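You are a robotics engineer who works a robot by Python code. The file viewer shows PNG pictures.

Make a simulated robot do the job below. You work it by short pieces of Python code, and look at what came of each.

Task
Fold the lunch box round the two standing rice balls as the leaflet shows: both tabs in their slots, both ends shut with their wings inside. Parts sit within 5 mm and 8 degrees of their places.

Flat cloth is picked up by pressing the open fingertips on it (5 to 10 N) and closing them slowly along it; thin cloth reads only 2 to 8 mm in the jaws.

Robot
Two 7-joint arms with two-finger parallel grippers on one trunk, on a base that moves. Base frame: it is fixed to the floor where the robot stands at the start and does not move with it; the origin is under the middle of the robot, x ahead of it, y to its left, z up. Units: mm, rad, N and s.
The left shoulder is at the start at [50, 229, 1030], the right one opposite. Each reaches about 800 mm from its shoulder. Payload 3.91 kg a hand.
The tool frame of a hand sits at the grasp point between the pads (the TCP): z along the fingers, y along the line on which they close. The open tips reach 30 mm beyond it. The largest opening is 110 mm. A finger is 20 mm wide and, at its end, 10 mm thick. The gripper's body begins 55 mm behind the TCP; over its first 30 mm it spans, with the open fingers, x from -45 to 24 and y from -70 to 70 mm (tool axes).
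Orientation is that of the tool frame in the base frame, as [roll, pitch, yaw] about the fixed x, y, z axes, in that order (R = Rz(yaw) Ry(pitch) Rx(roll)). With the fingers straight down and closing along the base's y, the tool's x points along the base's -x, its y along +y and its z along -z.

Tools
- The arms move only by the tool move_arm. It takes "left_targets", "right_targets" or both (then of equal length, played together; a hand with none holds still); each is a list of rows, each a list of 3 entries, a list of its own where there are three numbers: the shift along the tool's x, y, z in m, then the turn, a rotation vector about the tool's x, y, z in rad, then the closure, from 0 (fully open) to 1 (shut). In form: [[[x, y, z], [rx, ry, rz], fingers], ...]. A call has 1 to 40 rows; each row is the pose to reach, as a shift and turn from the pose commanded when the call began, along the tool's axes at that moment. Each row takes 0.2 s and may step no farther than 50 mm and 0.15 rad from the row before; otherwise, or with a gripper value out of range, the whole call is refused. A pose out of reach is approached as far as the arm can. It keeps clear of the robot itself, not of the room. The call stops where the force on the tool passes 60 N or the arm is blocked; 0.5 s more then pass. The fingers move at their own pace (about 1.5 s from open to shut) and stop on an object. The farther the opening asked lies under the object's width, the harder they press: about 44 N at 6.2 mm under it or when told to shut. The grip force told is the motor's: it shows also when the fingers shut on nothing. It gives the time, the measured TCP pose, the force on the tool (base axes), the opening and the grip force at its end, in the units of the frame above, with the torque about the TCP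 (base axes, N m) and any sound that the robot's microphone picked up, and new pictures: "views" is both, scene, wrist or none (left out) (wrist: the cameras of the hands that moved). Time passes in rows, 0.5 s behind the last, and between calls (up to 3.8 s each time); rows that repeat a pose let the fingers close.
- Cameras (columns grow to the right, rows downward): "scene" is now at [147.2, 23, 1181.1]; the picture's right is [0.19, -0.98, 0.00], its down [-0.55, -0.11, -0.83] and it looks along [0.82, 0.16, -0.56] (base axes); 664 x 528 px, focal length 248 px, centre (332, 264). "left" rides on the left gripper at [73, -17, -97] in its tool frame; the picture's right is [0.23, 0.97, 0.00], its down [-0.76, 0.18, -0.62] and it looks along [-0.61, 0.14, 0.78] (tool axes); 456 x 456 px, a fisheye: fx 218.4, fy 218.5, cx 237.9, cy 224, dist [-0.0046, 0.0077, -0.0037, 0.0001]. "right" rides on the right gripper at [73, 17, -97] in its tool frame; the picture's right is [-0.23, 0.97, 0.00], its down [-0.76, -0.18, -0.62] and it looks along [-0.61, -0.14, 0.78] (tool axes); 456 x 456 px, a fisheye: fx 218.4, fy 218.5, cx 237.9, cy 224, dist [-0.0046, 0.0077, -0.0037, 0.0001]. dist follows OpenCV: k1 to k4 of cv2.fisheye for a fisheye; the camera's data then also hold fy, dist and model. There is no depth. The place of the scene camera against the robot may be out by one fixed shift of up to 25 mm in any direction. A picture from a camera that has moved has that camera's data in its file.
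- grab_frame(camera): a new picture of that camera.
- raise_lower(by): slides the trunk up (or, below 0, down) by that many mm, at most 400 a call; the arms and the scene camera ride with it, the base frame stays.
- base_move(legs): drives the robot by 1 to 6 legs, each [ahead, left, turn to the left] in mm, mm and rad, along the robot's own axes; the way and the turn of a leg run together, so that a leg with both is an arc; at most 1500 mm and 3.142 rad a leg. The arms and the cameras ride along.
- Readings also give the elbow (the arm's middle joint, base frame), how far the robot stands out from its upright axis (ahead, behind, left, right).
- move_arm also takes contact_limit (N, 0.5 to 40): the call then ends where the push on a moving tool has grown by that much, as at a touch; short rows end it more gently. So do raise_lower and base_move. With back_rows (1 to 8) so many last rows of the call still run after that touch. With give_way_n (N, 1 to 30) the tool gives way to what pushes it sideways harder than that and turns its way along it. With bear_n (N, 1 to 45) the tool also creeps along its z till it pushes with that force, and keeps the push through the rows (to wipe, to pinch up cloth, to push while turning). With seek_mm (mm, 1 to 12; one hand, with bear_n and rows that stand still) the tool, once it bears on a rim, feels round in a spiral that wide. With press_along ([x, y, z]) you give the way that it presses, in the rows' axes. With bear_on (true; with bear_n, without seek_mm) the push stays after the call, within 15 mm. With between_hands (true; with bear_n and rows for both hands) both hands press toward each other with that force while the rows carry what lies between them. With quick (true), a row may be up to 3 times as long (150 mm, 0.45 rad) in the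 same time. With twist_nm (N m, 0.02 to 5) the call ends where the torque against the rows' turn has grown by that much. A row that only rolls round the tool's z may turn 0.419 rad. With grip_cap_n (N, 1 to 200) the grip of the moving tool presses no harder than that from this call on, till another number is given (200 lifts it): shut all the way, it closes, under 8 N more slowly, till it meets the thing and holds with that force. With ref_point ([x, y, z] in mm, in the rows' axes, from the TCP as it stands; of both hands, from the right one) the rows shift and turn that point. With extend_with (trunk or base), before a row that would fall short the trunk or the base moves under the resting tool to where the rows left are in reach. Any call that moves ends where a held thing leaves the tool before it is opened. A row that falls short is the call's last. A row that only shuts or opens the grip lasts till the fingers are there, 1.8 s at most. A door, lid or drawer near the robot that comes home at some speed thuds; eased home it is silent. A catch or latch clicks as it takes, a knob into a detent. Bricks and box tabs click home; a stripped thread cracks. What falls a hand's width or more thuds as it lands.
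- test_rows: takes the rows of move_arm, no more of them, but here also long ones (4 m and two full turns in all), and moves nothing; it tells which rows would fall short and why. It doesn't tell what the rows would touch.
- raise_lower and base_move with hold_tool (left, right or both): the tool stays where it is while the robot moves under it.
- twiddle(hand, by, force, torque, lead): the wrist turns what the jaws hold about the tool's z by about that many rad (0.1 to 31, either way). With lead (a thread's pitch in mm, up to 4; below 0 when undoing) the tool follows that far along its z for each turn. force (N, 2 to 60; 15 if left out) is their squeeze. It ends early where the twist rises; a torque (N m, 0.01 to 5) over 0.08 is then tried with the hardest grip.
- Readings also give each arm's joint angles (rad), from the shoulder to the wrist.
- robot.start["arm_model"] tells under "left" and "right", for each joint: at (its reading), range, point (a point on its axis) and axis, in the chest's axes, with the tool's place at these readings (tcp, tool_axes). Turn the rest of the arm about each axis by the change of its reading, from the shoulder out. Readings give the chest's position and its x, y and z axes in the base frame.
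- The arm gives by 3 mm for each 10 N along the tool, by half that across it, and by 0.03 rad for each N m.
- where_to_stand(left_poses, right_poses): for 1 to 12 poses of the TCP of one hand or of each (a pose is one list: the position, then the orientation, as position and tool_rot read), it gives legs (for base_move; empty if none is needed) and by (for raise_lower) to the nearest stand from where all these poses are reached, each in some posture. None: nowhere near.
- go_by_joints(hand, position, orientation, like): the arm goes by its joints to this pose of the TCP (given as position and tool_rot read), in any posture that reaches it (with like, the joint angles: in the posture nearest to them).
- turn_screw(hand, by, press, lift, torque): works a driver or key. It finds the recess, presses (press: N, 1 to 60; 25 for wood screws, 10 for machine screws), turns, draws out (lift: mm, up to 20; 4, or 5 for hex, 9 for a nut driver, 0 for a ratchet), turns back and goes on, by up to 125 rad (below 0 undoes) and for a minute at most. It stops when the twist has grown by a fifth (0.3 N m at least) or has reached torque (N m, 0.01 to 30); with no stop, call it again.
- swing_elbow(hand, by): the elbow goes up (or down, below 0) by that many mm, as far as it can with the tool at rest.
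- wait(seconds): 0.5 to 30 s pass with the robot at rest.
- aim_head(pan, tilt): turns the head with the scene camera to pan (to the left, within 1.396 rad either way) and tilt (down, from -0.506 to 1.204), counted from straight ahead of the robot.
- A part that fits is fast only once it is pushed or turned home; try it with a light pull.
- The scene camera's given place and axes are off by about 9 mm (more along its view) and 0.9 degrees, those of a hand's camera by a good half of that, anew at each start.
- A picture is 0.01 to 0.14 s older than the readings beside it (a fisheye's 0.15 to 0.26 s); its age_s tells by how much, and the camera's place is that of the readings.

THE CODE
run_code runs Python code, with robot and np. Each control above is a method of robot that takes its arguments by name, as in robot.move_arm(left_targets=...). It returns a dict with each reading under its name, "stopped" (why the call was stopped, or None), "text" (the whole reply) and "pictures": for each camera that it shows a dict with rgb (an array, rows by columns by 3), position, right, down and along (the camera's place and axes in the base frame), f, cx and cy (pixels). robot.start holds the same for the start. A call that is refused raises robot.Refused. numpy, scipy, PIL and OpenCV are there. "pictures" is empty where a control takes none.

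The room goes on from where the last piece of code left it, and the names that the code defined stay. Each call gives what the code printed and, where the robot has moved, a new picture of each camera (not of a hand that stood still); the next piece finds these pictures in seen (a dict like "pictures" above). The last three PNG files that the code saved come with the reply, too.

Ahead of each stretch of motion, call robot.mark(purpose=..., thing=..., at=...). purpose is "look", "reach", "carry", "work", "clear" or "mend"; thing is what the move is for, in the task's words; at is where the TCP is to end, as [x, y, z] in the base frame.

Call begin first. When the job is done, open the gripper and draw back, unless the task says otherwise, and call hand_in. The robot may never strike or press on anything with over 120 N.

Request:
begin()

```text
The code runs in /workdir/runs/start0.
time_s: 0.0
left_position: [477.4, 182.0, 1006.1]
left_tool_rot: [3.14, -0.001, -3.141]
left_ft_force: [0.9, 0.0, -0.3]
left_torque: [0.03, -0.01, 0.0]
left_width: 109.9
left_grip_force: 0.0
left_joint angles: [1.684, 0.627, -1.197, 1.567, 1.67, -2.011, 0.981]
left_elbow: [310.5, 393.8, 1066.4]
right_position: [383.6, -163.7, 982.2]
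right_tool_rot: [-3.141, -0.001, 3.141]
right_ft_force: [-0.5, -0.3, -0.4]
right_torque: [-0.01, -0.02, 0.0]
right_width: 109.9
right_grip_force: 0.0
right_joint angles: [1.576, 0.719, -1.091, 1.983, -1.36, 2.011, -1.829]
right_elbow: [295.9, -420.5, 1041.7]
trunk travel left (down, up): [-250.0, 253.0]
robot x, y, heading: [1.7, -4.4, 0.002]
stands out: [524.0, 295.0, 467.0, 489.0]
chest position: [0.4, -0.6, 1030.2]
chest axes: [[1.0, 0.0, 0.0], [0.0, 1.0, 0.0], [0.0, 0.0, 1.0]]
head pan, tilt: [0.194, 0.588]
at 0 s; pictures: scene, right, left
```

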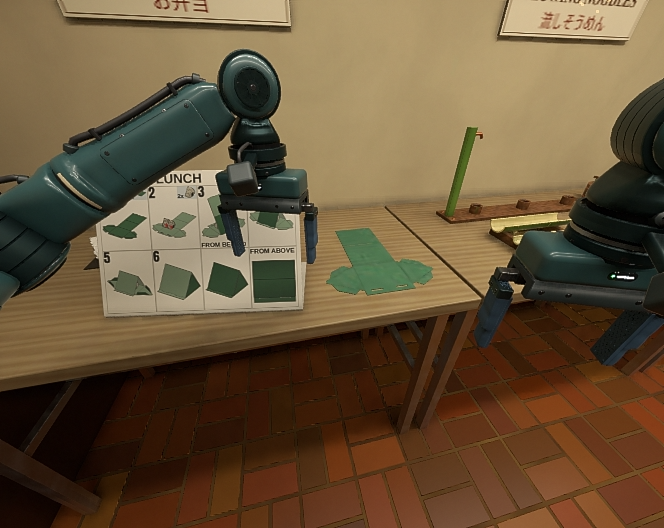

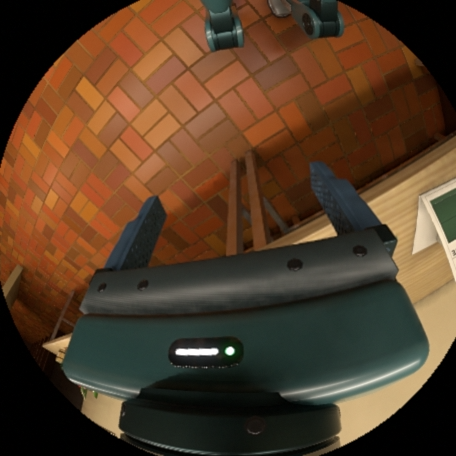

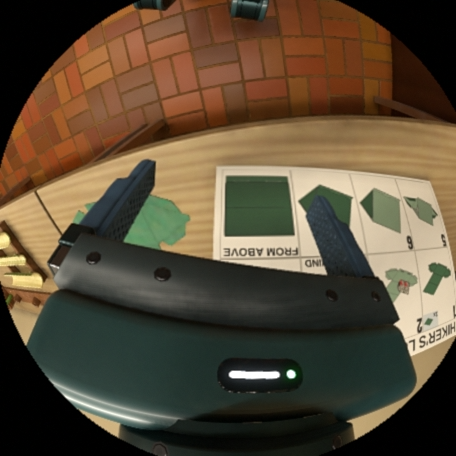

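```python
from PIL import Image
import json
s=robot.start
print(s.keys())
for k,v in s['pictures'].items():
    print(k,{a:(b if a!='rgb' else b.shape) for a,b in v.items()})
print(s['arm_model'])
def crop(p,box,sc,name):
    im=Image.fromarray(p['rgb'] if isinstance(p,dict) else p).crop(box)
    im=im.resize((int(im.width*sc),int(im.height*sc)),Image.LANCZOS); im.save(name); 
crop(s['pictures']['scene'],(80,160,320,330),5,'a.png')
crop(s['pictures']['scene'],(310,210,450,310),8,'b.png')
Image.fromarray(s['pictures']['left']['rgb']).rotate(180).crop((0,90,260,310)).resize((1040,880),Image.LANCZOS).save('c.png')
```

```text
dict_keys(['stopped', 'text', 'time_s', 'left_position', 'left_tool_rot', 'left_ft_force', 'left_torque', 'left_width', 'left_grip_force', 'left_joint angles', 'left_elbow', 'right_position', 'right_tool_rot', 'right_ft_force', 'right_torque', 'right_width', 'right_grip_force', 'right_joint angles', 'right_elbow', 'trunk travel left (down, up)', 'robot x, y, heading', 'stands out', 'chest position', 'chest axes', 'head pan, tilt', 'pictures', 'arm_model'])
scene {'position': array([ 147.2,   23. , 1181.1]), 'right': array([ 0.1918, -0.9814,  0.    ]), 'down': array([-0.5451, -0.1065, -0.8316]), 'along': array([ 0.8162,  0.1595, -0.5554]), 'f': 247.7, 'cx': 332.0, 'cy': 264.0, 'age_s': 0.052, 'rgb': (528, 664, 3)}
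right {'position': array([ 310.8, -146.1, 1078.5]), 'right': array([ 2.282e-01,  9.736e-01, -8.000e-04]), 'down': array([ 0.7621, -0.1781,  0.6225]), 'along': array([ 0.606 , -0.1427, -0.7826]), 'f': 218.4, 'cx': 237.9, 'cy': 224.0, 'fy': 218.5, 'dist': array([-0.0046,  0.0077, -0.0037,  0.0001]), 'model': 'fisheye', 'age_s': 0.221, 'rgb': (456, 456, 3)}
left {'position': array([ 403.4,  163.9, 1102.5]), 'right': array([-2.273e-01,  9.738e-01, -3.000e-04]), 'down': array([0.761 , 0.1778, 0.624 ]), 'along': array([ 0.6077,  0.1417, -0.7814]), 'f': 218.4, 'cx': 237.9, 'cy': 224.0, 'fy': 218.5, 'dist': array([-0.0046,  0.0077, -0.0037,  0.0001]), 'model': 'fisheye', 'age_s': 0.174, 'rgb': (456, 456, 3)}
{'left': {'at': [1.68494, 0.62657, -1.19712, 1.56643, 1.67098, -2.0101, 0.98], 'range': [[-1.15192, 2.96706], [-0.40143, 2.56563], [-2.56563, 2.56563], [0.03491, 2.51327], [-2.86234, 2.86234], [-2.00713, 2.00713], [-3.00197, 3.00197]], 'point': [[50.0, 164.6, 0.0], [50.0, 229.0, 0.0], [124.8, 283.5, 8.6], [309.5, 395.7, 37.1], [374.0, 335.3, 79.7], [476.8, 182.0, 166.5], [476.8, 182.0, 111.5]], 'axis': [[0.0, -1.0, 0.0], [-0.114, 0.0, 0.9935], [-0.8048, -0.5863, -0.0923], [0.3187, -0.2957, -0.9005], [-0.5042, 0.7516, -0.4253], [-0.8305, -0.5571, 0.0], [0.0, 0.0, 1.0]], 'slides': [False, False, False, False, False, False, False], 'tcp': [476.8, 182.0, -23.5], 'tool_axes': [[-1.0, -0.0001, 0.0], [-0.0001, 1.0, 0.0], [0.0, 0.0, -1.0]]}, 'right': {'at': [1.57621, 0.71855, -1.08996, 1.98217, -1.35926, 2.00992, -1.82945], 'range': [[-1.15192, 2.96706], [-0.40143, 2.56563], [-2.56563, 2.56563], [0.03491, 2.51327], [-2.86234, 2.86234], [-2.00713, 2.00713], [-3.00197, 3.00197]], 'point': [[50.0, -164.6, 0.0], [50.0, -229.0, 0.0], [120.0, -290.2, 0.4], [295.0, -419.7, 10.6], [335.7, -342.5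, 55.2], [382.9, -164.0, 141.9], [382.9, -164.0, 86.9]], 'axis': [[0.0, -1.0, 0.0], [0.0054, 0.0, -1.0], [0.7527, -0.6583, 0.0041], [-0.3092, -0.3481, 0.885], [0.2317, 0.875, 0.4251], [-0.9667, 0.2559, 0.0001], [-0.0001, 0.0, -1.0]], 'slides': [False, False, False, False, False, False, False], 'tcp': [382.9, -164.0, -48.1], 'tool_axes': [[-1.0, 0.0001, 0.0001], [0.0001, 1.0, 0.0], [-0.0001, 0.0, -1.0]]}}
at 0 s; pictures: a.png, b.png, c.png
```

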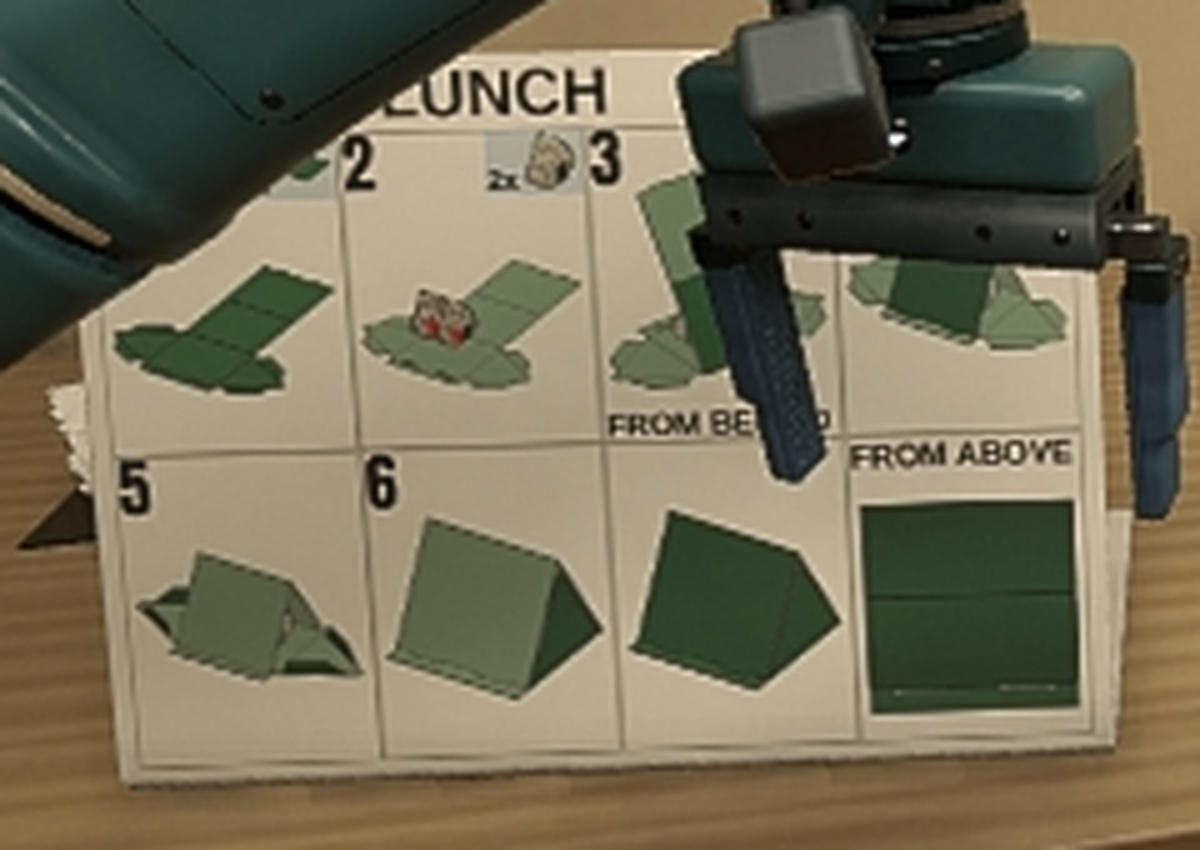

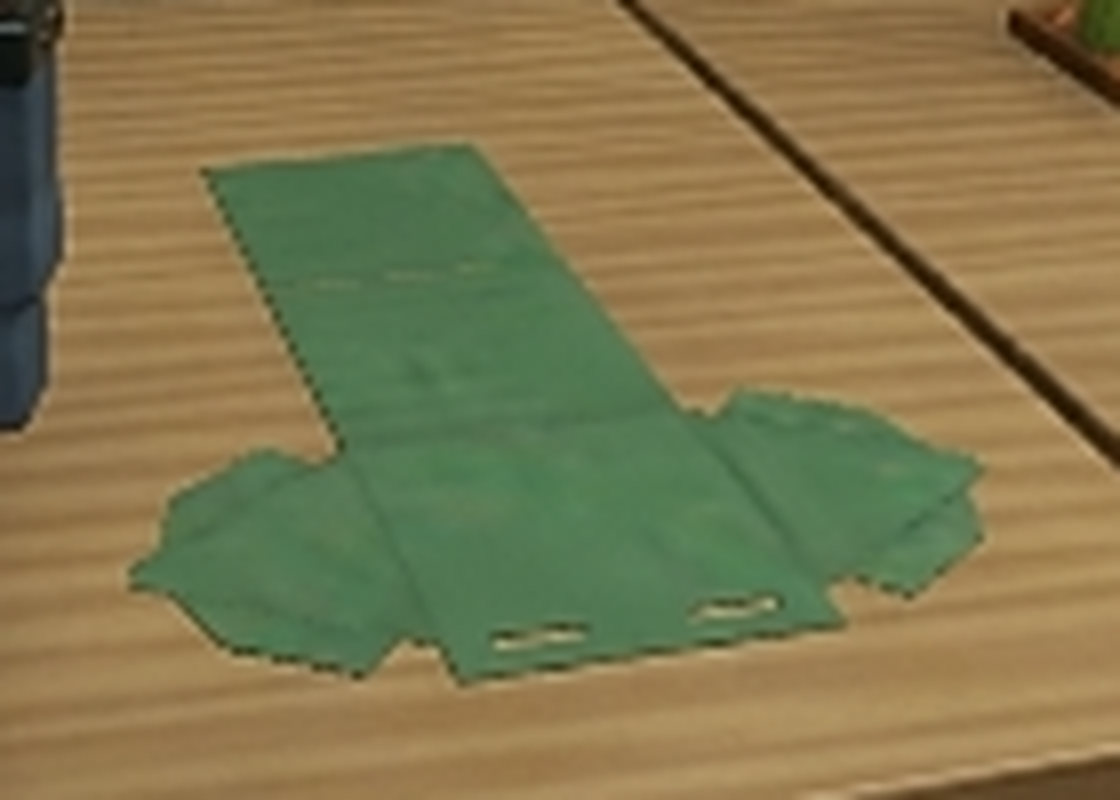

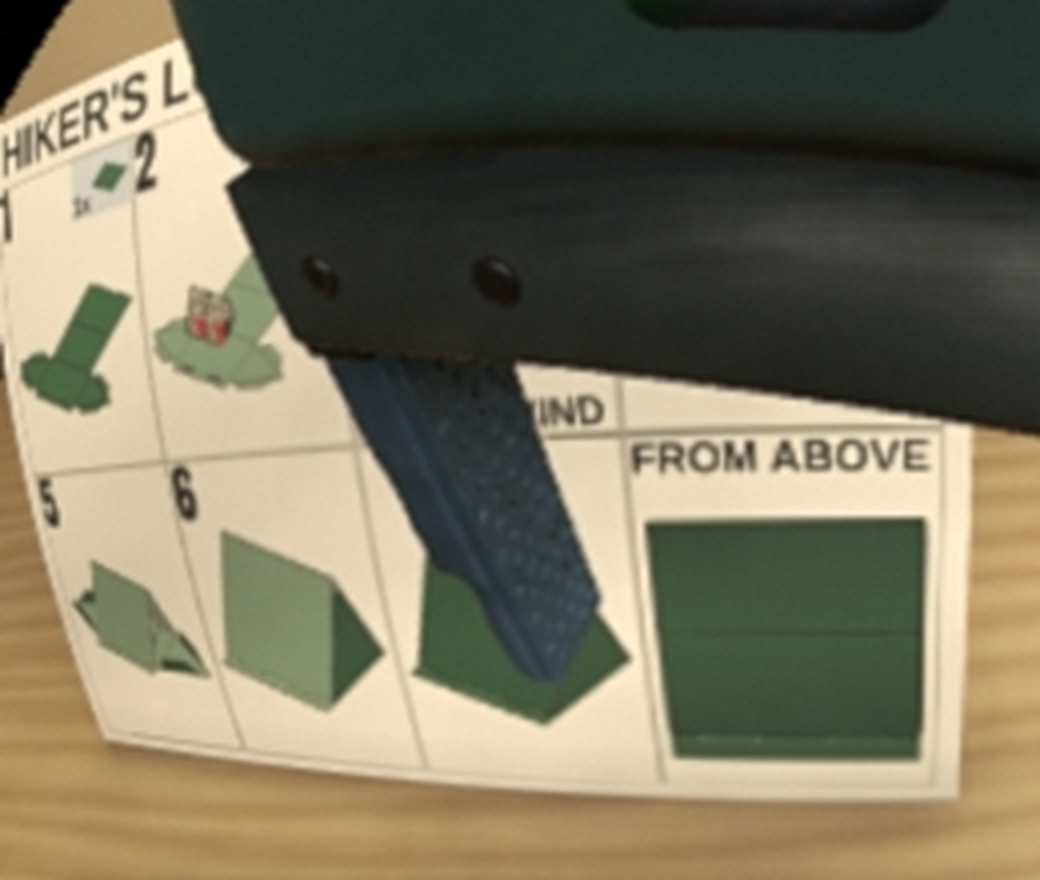

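```python
import cv2
from scipy.spatial.transform import Rotation as Rot
np.set_printoptions(precision=1,suppress=True,linewidth=150)
def camR(p): return np.array([p['right'],p['down'],p['along']],float)
def ray(p,u,v):
    if p.get('model')=='fisheye':
        K=np.array([[p['f'],0,p['cx']],[0,p['fy'],p['cy']],[0,0,1.]])
        x=(u-p['cx'])/p['f']; y=(v-p['cy'])/p['fy']; td=np.hypot(x,y); k=p['dist']; th=td
        for _ in range(10):
            th=td/(1+k[0]*th**2+k[1]*th**4+k[2]*th**6+k[3]*th**8)
        d=np.array([np.sin(th)*x/max(td,1e-9),np.sin(th)*y/max(td,1e-9),np.cos(th)])
    else:
        d=np.array([(u-p['cx'])/p['f'],(v-p['cy'])/p['f'],1.]); d/=np.linalg.norm(d)
    return np.array(p['position'],float), camR(p).T@d
def proj(p,X):
    X=np.atleast_2d(np.array(X,float)); c=(X-p['position'])@camR(p).T
    if p.get('model')=='fisheye':
        r=np.hypot(c[:,0],c[:,1]); th=np.arctan2(r,c[:,2]); k=p['dist']
        td=th*(1+k[0]*th**2+k[1]*th**4+k[2]*th**6+k[3]*th**8)
        o=np.c_[p['cx']+p['f']*td*c[:,0]/np.maximum(r,1e-9),p['cy']+p['fy']*td*c[:,1]/np.maximum(r,1e-9)]
    else:
        o=np.c_[p['cx']+p['f']*c[:,0]/c[:,2],p['cy']+p['f']*c[:,1]/c[:,2]]
    return o
def onz(p,u,v,z):
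    o,d=ray(p,u,v); return o+d*(z-o[2])/d[2]
def tri(*obs):
    A=np.zeros((3,3));b=np.zeros(3);rs=[]
    for p,u,v in obs:
        o,d=ray(p,u,v); M=np.eye(3)-np.outer(d,d); A+=M;b+=M@o; rs.append((o,M))
    X=np.linalg.solve(A,b); return X,[round(float(np.linalg.norm(M@(X-o))),1) for o,M in rs]
S0=s['pictures']['scene'];L0=s['pictures']['left'];R0=s['pictures']['right']
crop(L0,(60,150,240,290),6,'a.png')
crop(S0,(60,200,160,330),8,'b.png')
print(tri((S0,302.5,309),(L0,216,166.5)))
print(tri((S0,105,316.5),(L0,430,181)))
print(tri((S0,326,282),(L0,190,217)))
```

```text
(array([544.4, 165.4, 780.7]), [4.7, 4.7])
(array([444.2, 611.7, 769. ]), [2.9, 2.9])
(array([652.9, 134.5, 781.7]), [4.3, 4.3])
at 0 s; pictures: a.png, b.png
```

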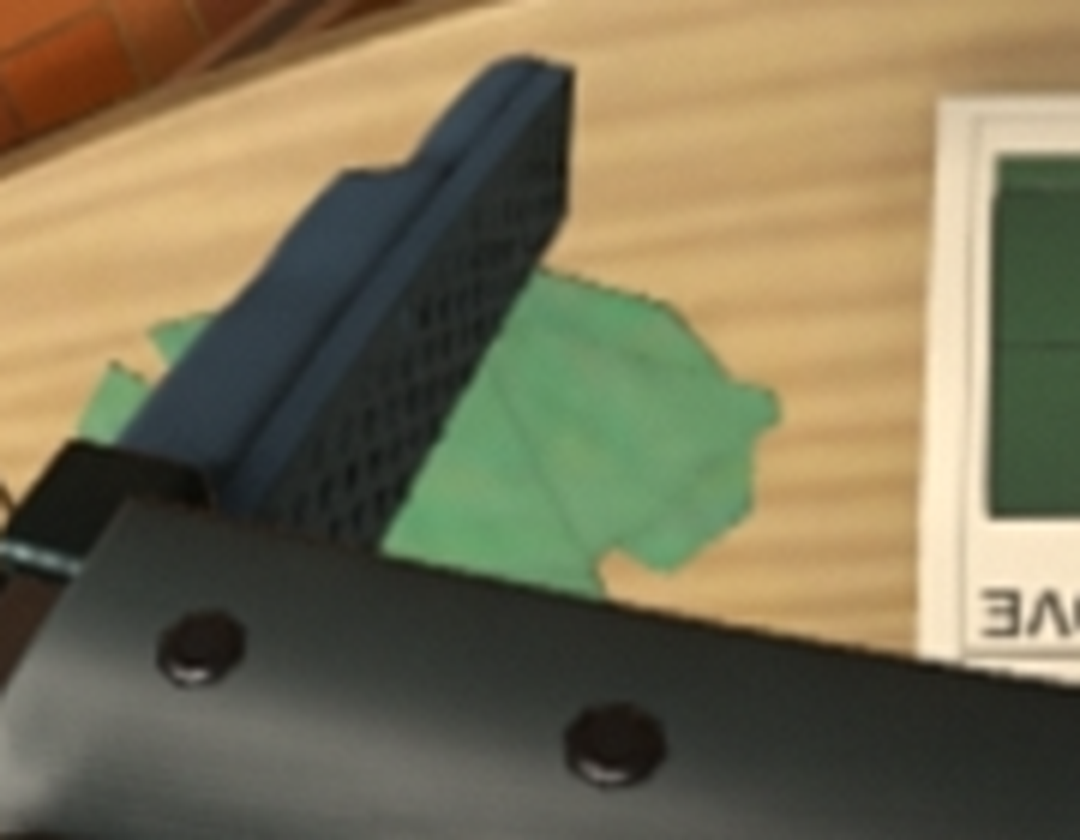

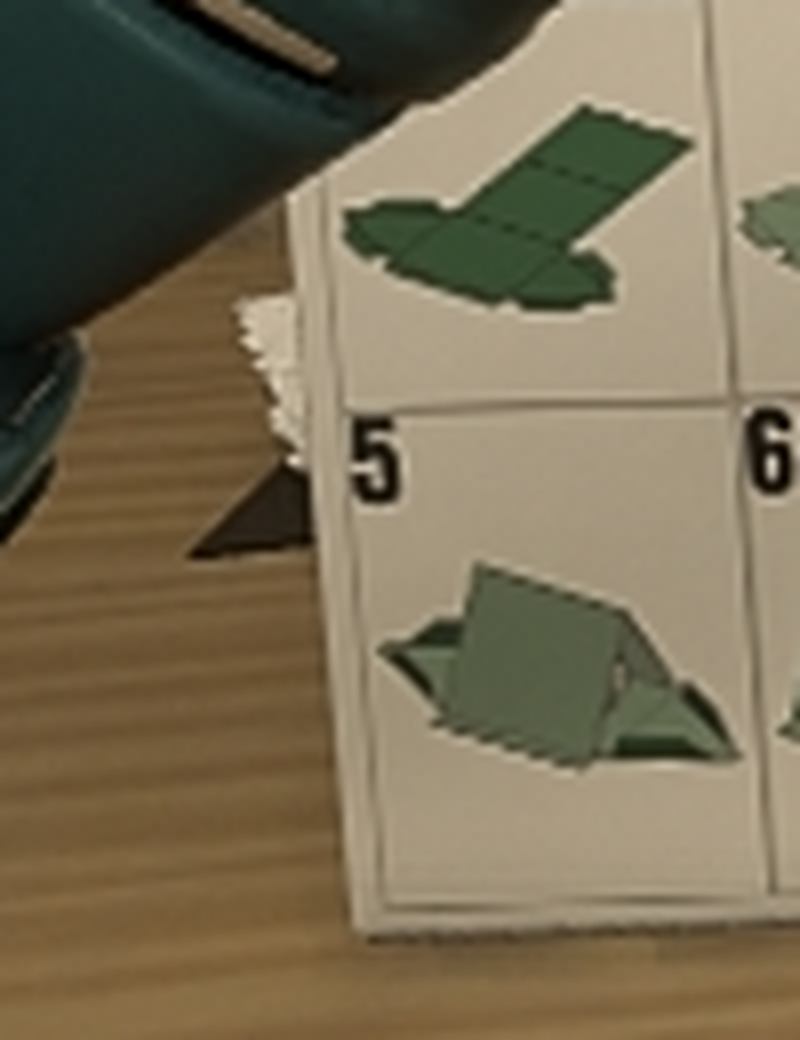

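```python
robot.mark(purpose="look",thing="rice balls",at=[477,182,1006])
r=robot.aim_head(pan=0.85,tilt=0.55)
print(r['text'])
S1=r['pictures']['scene']
crop(S1,(0,0,664,528),2,'a.png')
```

```text
time_s: 1.4
left_position: [477.4, 182.0, 1006.1]
left_tool_rot: [3.14, -0.001, -3.141]
left_ft_force: [0.8, -0.2, -0.7]
left_torque: [0.01, -0.01, 0.04]
left_width: 109.9
left_grip_force: 0.1
left_joint angles: [1.684, 0.627, -1.197, 1.567, 1.67, -2.011, 0.981]
left_elbow: [307.8, 395.6, 1064.6]
right_position: [383.6, -163.7, 982.2]
right_tool_rot: [-3.141, -0.001, 3.141]
right_ft_force: [-0.2, 0.6, 0.5]
right_torque: [0.01, -0.03, 0.0]
right_width: 109.9
right_grip_force: 0.0
right_joint angles: [1.576, 0.719, -1.091, 1.983, -1.36, 2.011, -1.829]
right_elbow: [295.9, -420.5, 1041.7]
trunk travel left (down, up): [-250.0, 253.0]
robot x, y, heading: [1.7, -4.4, 0.002]
stands out: [524.0, 295.0, 467.0, 489.0]
chest position: [0.4, -0.6, 1030.2]
chest axes: [[1.0, 0.0, 0.0], [0.0, 1.0, 0.0], [0.0, 0.0, 1.0]]
head pan, tilt: [0.85, 0.55]
at 1 s; pictures: scene, a.png
```

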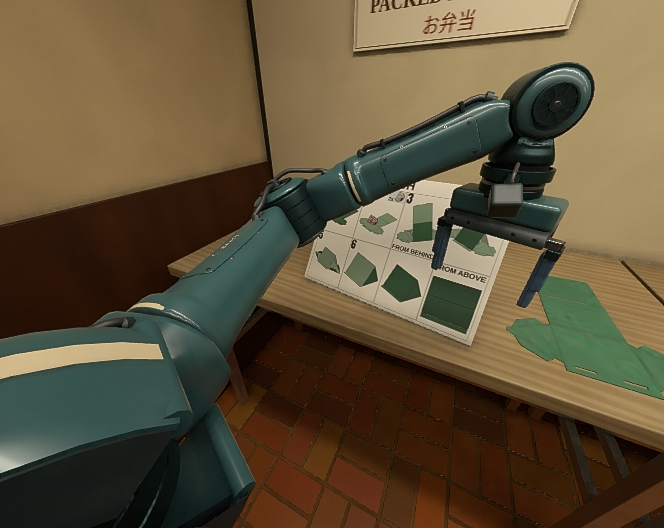

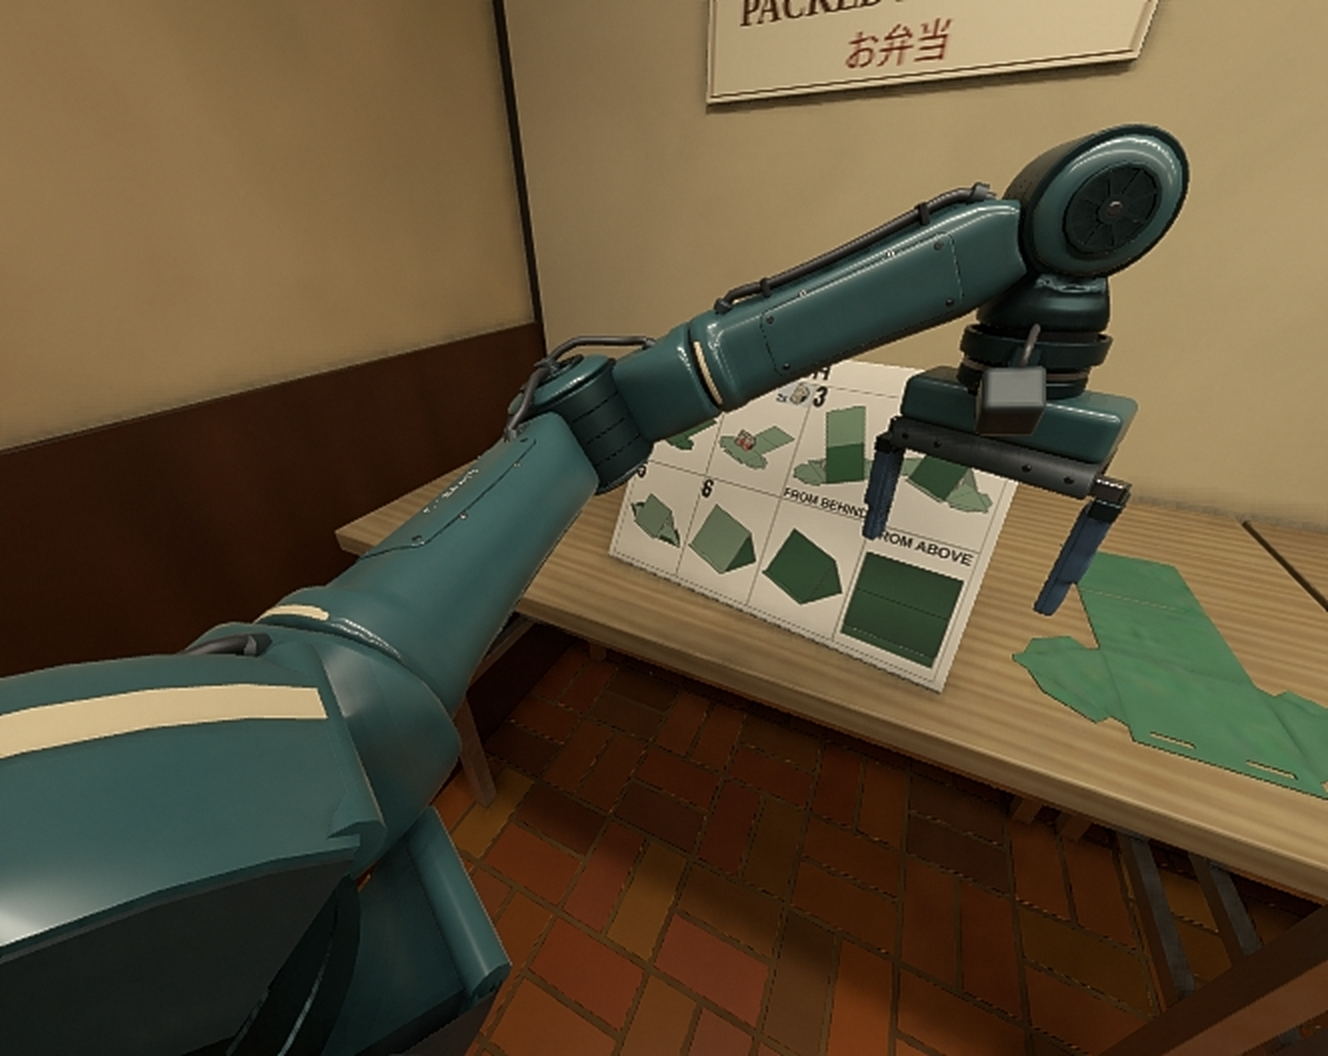

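```python
def ortho(p,z,x0,x1,y0,y1,sc,name=None,grid=50,O=(0,0),ang=0.):
    # image: up = +x', left = +y'
    xs=np.arange(x1,x0,-1/sc); ys=np.arange(y1,y0,-1/sc)
    X,Y=np.meshgrid(xs,ys,indexing='ij')
    c,s_=np.cos(ang),np.sin(ang)
    P=np.c_[O[0]+c*X.ravel()-s_*Y.ravel(),O[1]+s_*X.ravel()+c*Y.ravel(),np.full(X.size,z)]
    uv=proj(p,P).astype(np.float32)
    bad=((P-p['position'])@np.array(p['along']))<0; uv[bad]=-100
    im=cv2.remap(p['rgb'],uv[:,0].reshape(X.shape),uv[:,1].reshape(X.shape),cv2.INTER_CUBIC)
    if grid:
        ov=im.copy()
        for x in np.arange(np.ceil(x0/grid)*grid,x1,grid):
            r_=int(round((x1-x)*sc)); cv2.line(ov,(0,r_),(im.shape[1],r_),(255,255,255),1); cv2.putText(im,str(int(x)),(2,r_-2),0,0.4,(255,255,0),1); cv2.putText(ov,str(int(x)),(2,r_-2),0,0.4,(255,255,0),1)
        for y in np.arange(np.ceil(y0/grid)*grid,y1,grid):
            c_=int(round((y1-y)*sc)); cv2.line(ov,(c_,0),(c_,im.shape[0]),(255,255,255),1); cv2.putText(im,str(int(y)),(c_+2,12),0,0.4,(255,255,0),1); cv2.putText(ov,str(int(y)),(c_+2,12),0,0.4,(255,255,0),1)
        im=cv2.addWeighted(im,0.75,ov,0.25,0)
    if name: Image.fromarray(im).save(name)
    return im
ortho(S0,780,300,1400,-700,1000,0.8,'a.png',100)
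ortho(S0,780,520,1040,-200,200,2.2,'b.png',50)
ortho(S1,780,520,1040,-200,200,2.2,'c.png',50)
print(onz(S0,84,269.5,780),onz(S0,91,238,830))
```

```text
[575.  819.6 780. ] [662.3 867.2 830. ]
at 1 s; pictures: a.png, b.png, c.png
```

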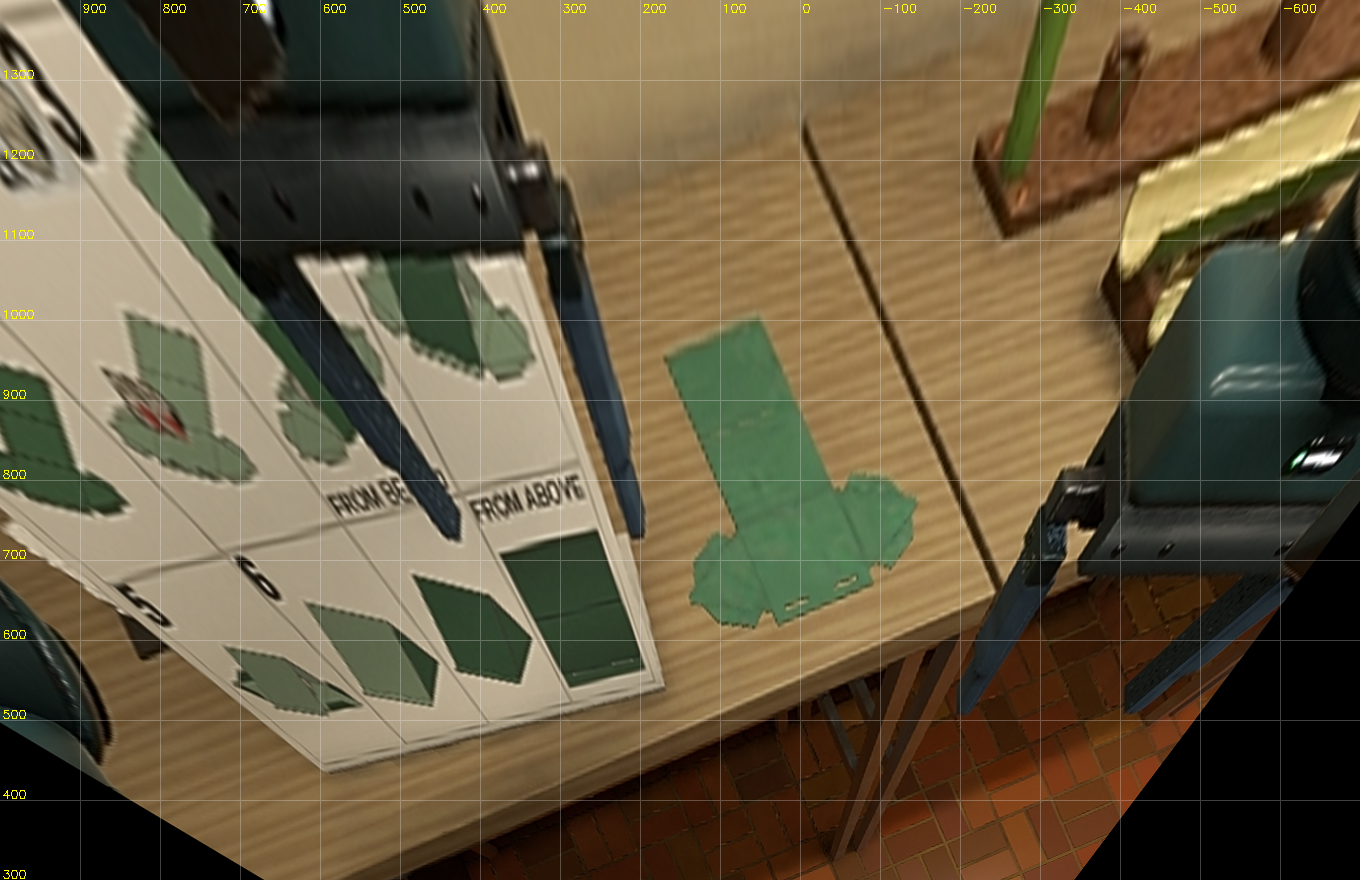

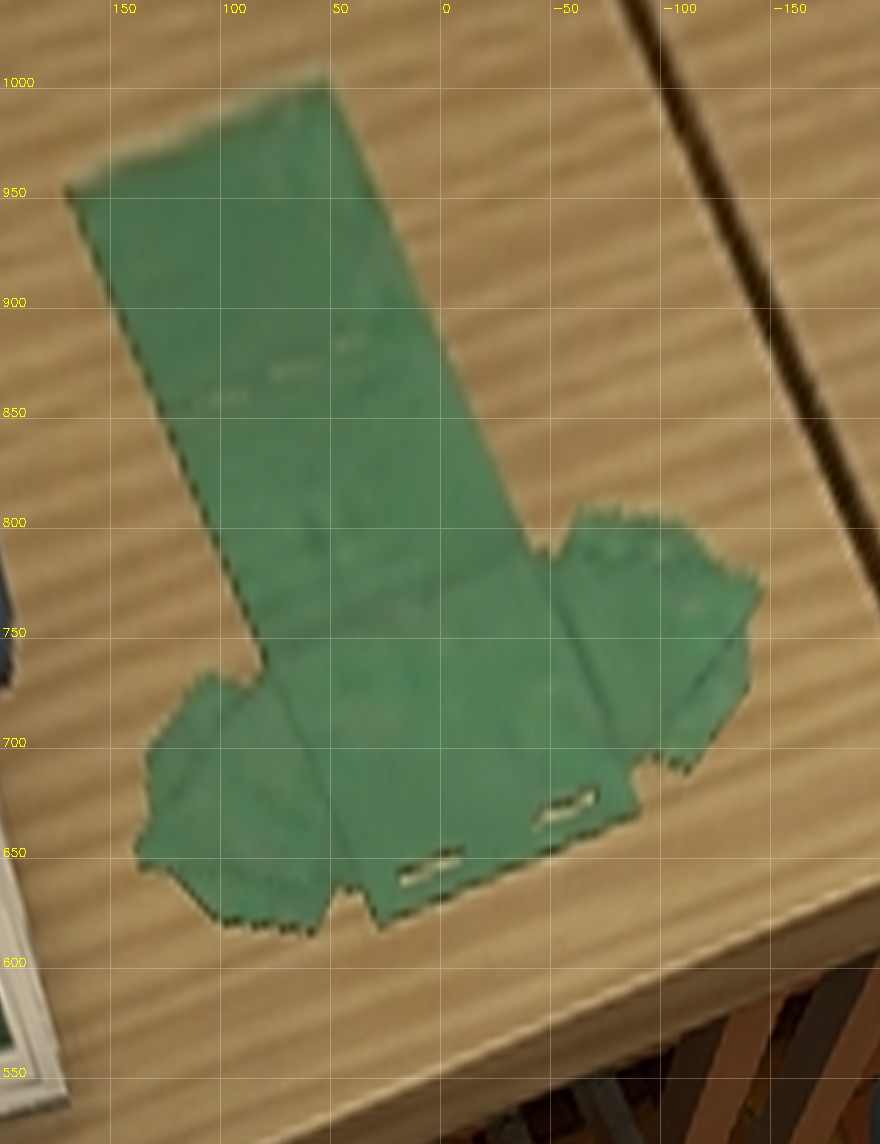

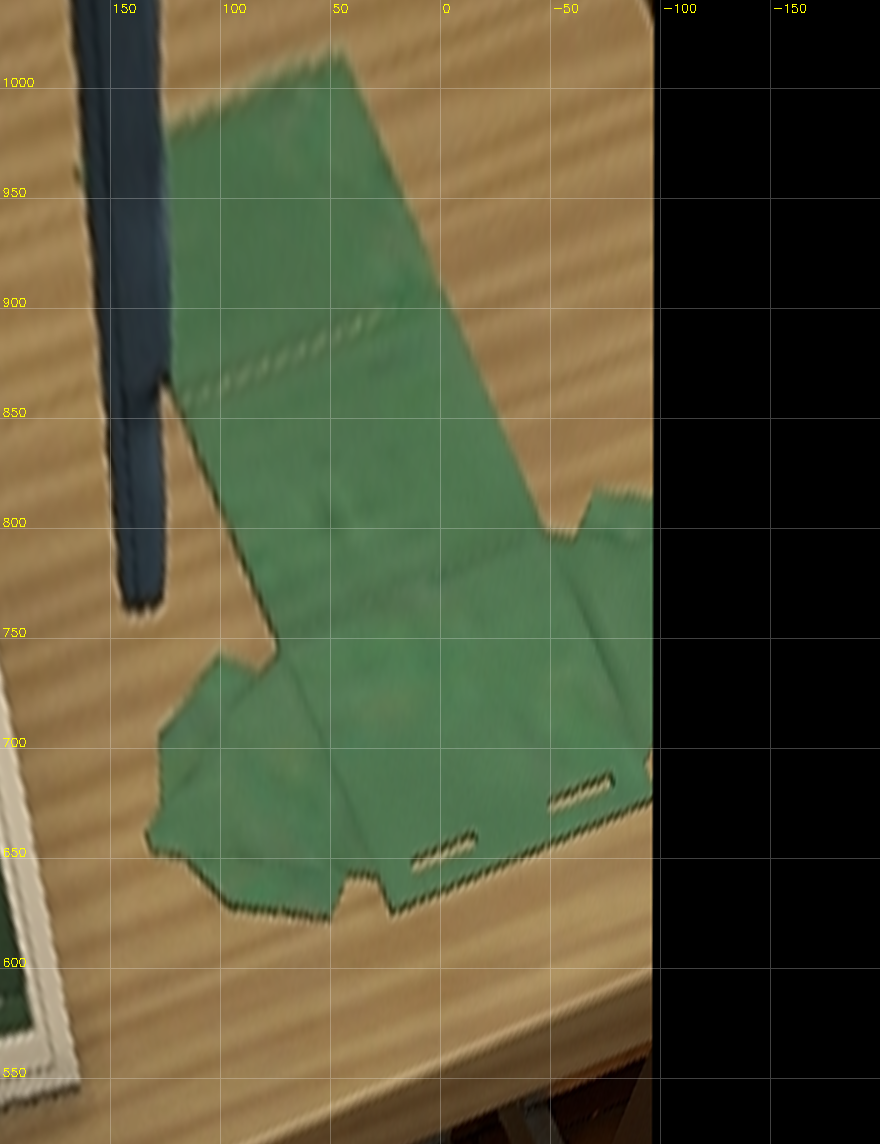

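```python
TH=0.39
U=np.array([np.cos(TH),np.sin(TH),0]);V=np.array([-np.sin(TH),np.cos(TH),0]);Z=np.array([0,0,1.])
def uv(P): P=np.array(P,float); return np.array([P@U,P@V,P[2]])
print('wheels',onz(R0,225,47,60),onz(R0,325,35,60),onz(L0,248,17,60),onz(L0,155,7,60))
print('table left corner',uv(onz(S1,168,265,780)), 'front', uv(onz(S0,0,380,780)),uv(onz(S0,480,298,780)),'back',uv(onz(S0,385,207,780)))
print('room corner',uv(onz(S1,272,205,780)))
print('leaflet BL',uv(onz(S0,105,316.5,780)),'BR',uv(onz(S0,302.5,309,780)))
print('board',uv(onz(S0,84,269.5,780)))
# leaflet pose: rectangle with rows
BL=onz(S0,105,316.5,781);BR=onz(S0,302.5,309,781)
e=(BR-BL)/np.linalg.norm(BR-BL); n=np.cross(Z,e)
print(np.linalg.norm(BR-BL),np.arctan2(n[1],n[0]))
def onplane(p,u,v,P0,N):
    o,d=ray(p,u,v); return o+d*((P0-o)@N)/(d@N)
for tilt in [10,20,25,30,35,40,45]:
    t=np.radians(tilt); up=n*np.sin(t)+Z*np.cos(t); N=np.cross(e,up)
    a=onplane(S0,95.5,222,BL,N); b=onplane(S0,299.5,215,BL,N); c=onplane(S0,200,170.5,BL,N)
    print(tilt,(a-BL)@e,(b-BL)@e,(c-BL)@up,uv(c))
```

```text
wheels [ 158.9 -167.2   60. ] [160.1 278.8  60. ] [107.6 138.7  60. ] [ 103.9 -282.1   60. ]
table left corner [498.5 792.3 780. ] front [494.2 475.8 780. ] [ 518.6 -474.3  780. ] back [1135.4 -472.8  780. ]
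room corner [1113.7  870.1  780. ]
leaflet BL [627.  381.4 780. ] BR [565.  -49.6 780. ]
board [843.4 539.5 780. ]
434.3132572070379 0.24699481758231306
10 59.58474524043928 440.86057276793883 298.69908099670505 [ 638.6  105.1 1075.2]
20 28.36034934660777 437.9246714718679 300.77327517504756 [ 692.3  120.4 1063.6]
25 13.081269986713547 436.4841701634628 305.3274634347324 [ 719.9  128.2 1057.7]
30 -2.2911943445832406 435.0322873546412 312.43607225244057 [ 748.5  136.3 1051.6]
35 -17.99724402605161 433.54622139659404 322.3956879175172 [ 778.7  144.8 1045.1]
40 -34.2982214181201 432.0009955987546 335.6497916621168 [ 811.2  154.  1038.1]
45 -51.49488135639565 430.36768795665745 352.8408682070299 [ 846.8  164.1 1030.5]
at 1 s; pictures: none, as the robot has not moved
```

```python
im=S1['rgb'].astype(float); im=(255*(im/255)**0.5).astype(np.uint8)
crop(im,(150,140,370,440),4,'a.png')
for q in [(245,368),(283,322),(262,345)]:
    print(uv(onz(S1,*q,0)))
for z in (1000,):
    print(uv(onz(S1,0,226,z)),uv(onz(S1,268,163,z)))
o,d=ray(S1,268,163); 
for u_ in (1135,1160): print(uv(o+d*(u_-o@U)/(d@U)))
```

```text
[691.6 845.4   0. ]
[1067.8  866.2    0. ]
[855.8 865.4   0. ]
[ 251.3  809.9 1000. ] [1031.7  792.8 1000. ]
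[1135.   879.3  978.5]
[1160.   900.3  973.4]
at 1 s; pictures: a.png
```

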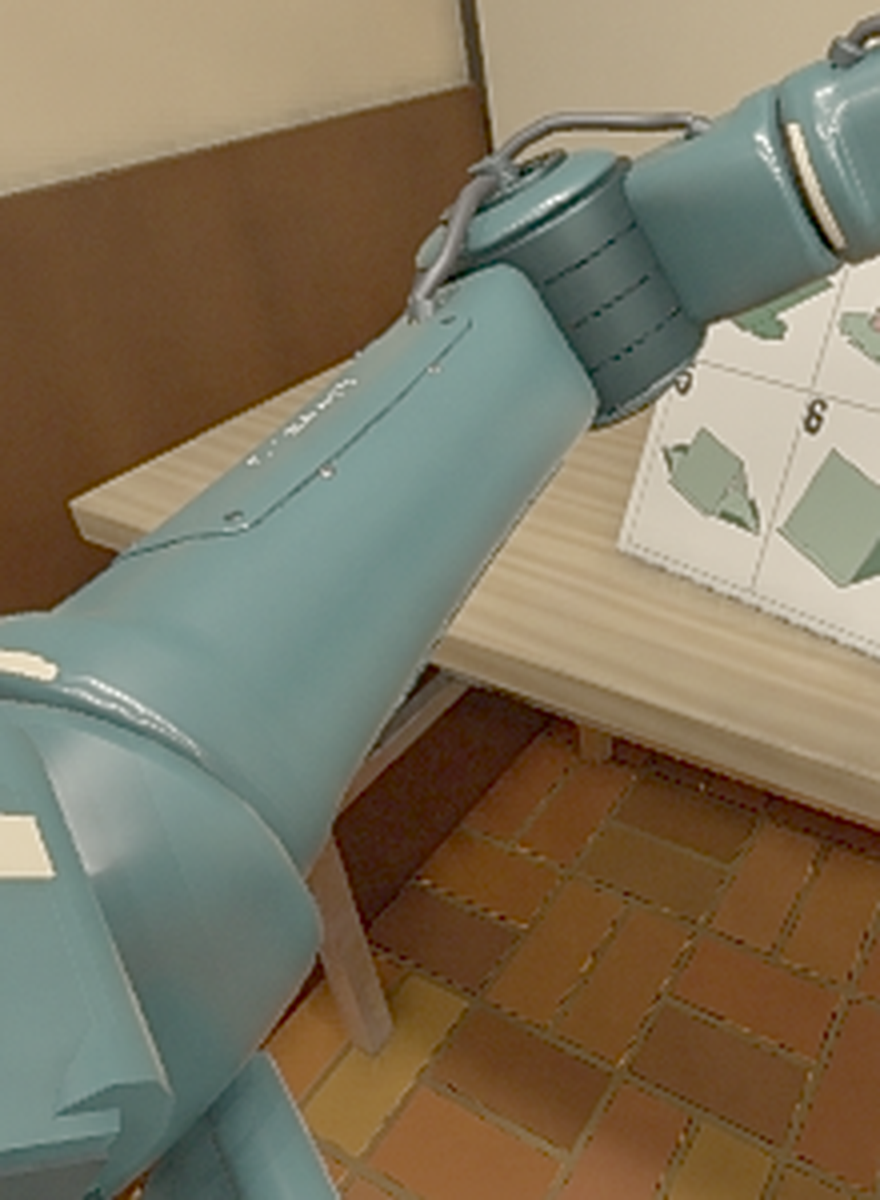

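```python
print(tri((R0,225,47),(L0,155,7)),tri((R0,325,35),(L0,248,17)))
crop(R0,(170,0,370,100),5,'a.png')
def W(u,v,z): return U*u+V*v+Z*z
def rpy(R): return Rot.from_matrix(R).as_euler('xyz')
def Rtool(zdir,ydir):
    z=np.array(zdir,float);z/=np.linalg.norm(z);y=np.array(ydir,float);y-=z*(y@z);y/=np.linalg.norm(y);return np.c_[np.cross(y,z),y,z]
def pose(P,R): return [float(a) for a in P]+[float(a) for a in rpy(R)]
for t in (0,0.5,0.8):
    R=Rtool(U*np.sin(t)-Z*np.cos(t),V)
    print(t,robot.where_to_stand(left_poses=[pose(W(900,470,830),R),pose(W(900,470,930),R)]))
```

```text
(array([ 195.5, -158.6,  353.5]), [7.5, 7.5]) (array([204. , 145.3, 384.3]), [4.3, 4.3])
0 {'stopped': None, 'text': 'legs: [[225.0, 300.0, 0.0]]\nby: 0.0', 'legs': [[225.0, 300.0, 0.0]], 'by': 0.0, 'pictures': {}}
0.5 {'stopped': None, 'text': 'legs: [[150.0, 225.0, 0.0]]\nby: 0.0', 'legs': [[150.0, 225.0, 0.0]], 'by': 0.0, 'pictures': {}}
0.8 {'stopped': None, 'text': 'legs: [[150.0, 150.0, 0.0]]\nby: 0.0', 'legs': [[150.0, 150.0, 0.0]], 'by': 0.0, 'pictures': {}}
at 1 s; pictures: scene, a.png
```

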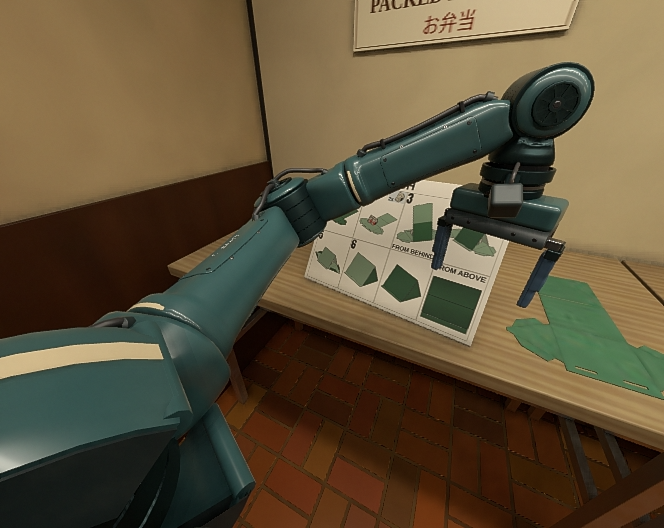

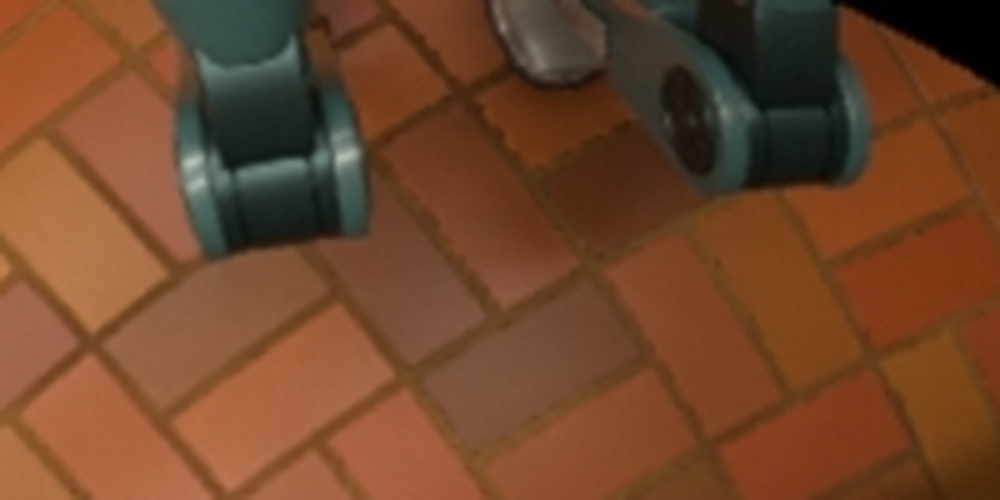

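```python
state={}
def upd(r):
    for k,v in r.items():
        if k not in('pictures','text'): state[k]=v
    return r
upd(s)
def leg_to(P,head):
    x,y,h=state['robot x, y, heading']; dth=head-h; d=np.array([P[0]-x,P[1]-y]); a=-(h+dth/2)
    d=np.array([[np.cos(a),-np.sin(a)],[np.sin(a),np.cos(a)]])@d
    if abs(dth)>1e-6: d/=np.sin(dth/2)/(dth/2)
    return [float(d[0]),float(d[1]),float(dth)]
robot.mark(purpose="reach",thing="rice balls",at=[float(a) for a in W(607,512,1006)])
r=upd(robot.base_move(legs=[leg_to(W(130,330,0),TH)]))
r=upd(robot.aim_head(pan=-0.05,tilt=0.55))
print(r['text'])
S2=r['pictures']['scene']
crop(S2,(182,130,562,380),3.5,'a.png')
```

```text
time_s: 6.6
left_position: [357.7, 714.2, 1006.7]
left_tool_rot: [-3.141, 0.001, -2.736]
left_ft_force: [0.2, -0.7, 0.6]
left_torque: [0.0, 0.02, 0.01]
left_width: 109.9
left_grip_force: 0.1
left_joint angles: [1.684, 0.627, -1.197, 1.567, 1.67, -2.011, 0.981]
left_elbow: [115.3, 846.9, 1065.4]
right_position: [406.6, 356.9, 981.9]
right_tool_rot: [-3.141, 0.001, -2.737]
right_ft_force: [0.7, 0.3, -0.8]
right_torque: [-0.04, -0.01, -0.02]
right_width: 109.9
right_grip_force: 0.1
right_joint angles: [1.576, 0.719, -1.091, 1.983, -1.36, 2.011, -1.829]
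right_elbow: [426.8, 87.4, 1042.9]
trunk travel left (down, up): [-250.0, 253.0]
robot x, y, heading: [-12.6, 358.2, 0.413]
stands out: [524.0, 295.0, 467.0, 489.0]
chest position: [-10.4, 359.2, 1029.7]
chest axes: [[0.919, 0.3943, 0.0], [-0.3943, 0.919, 0.0], [0.0, 0.0, 1.0]]
head pan, tilt: [-0.051, 0.55]
at 7 s; pictures: scene, right, left, a.png
```

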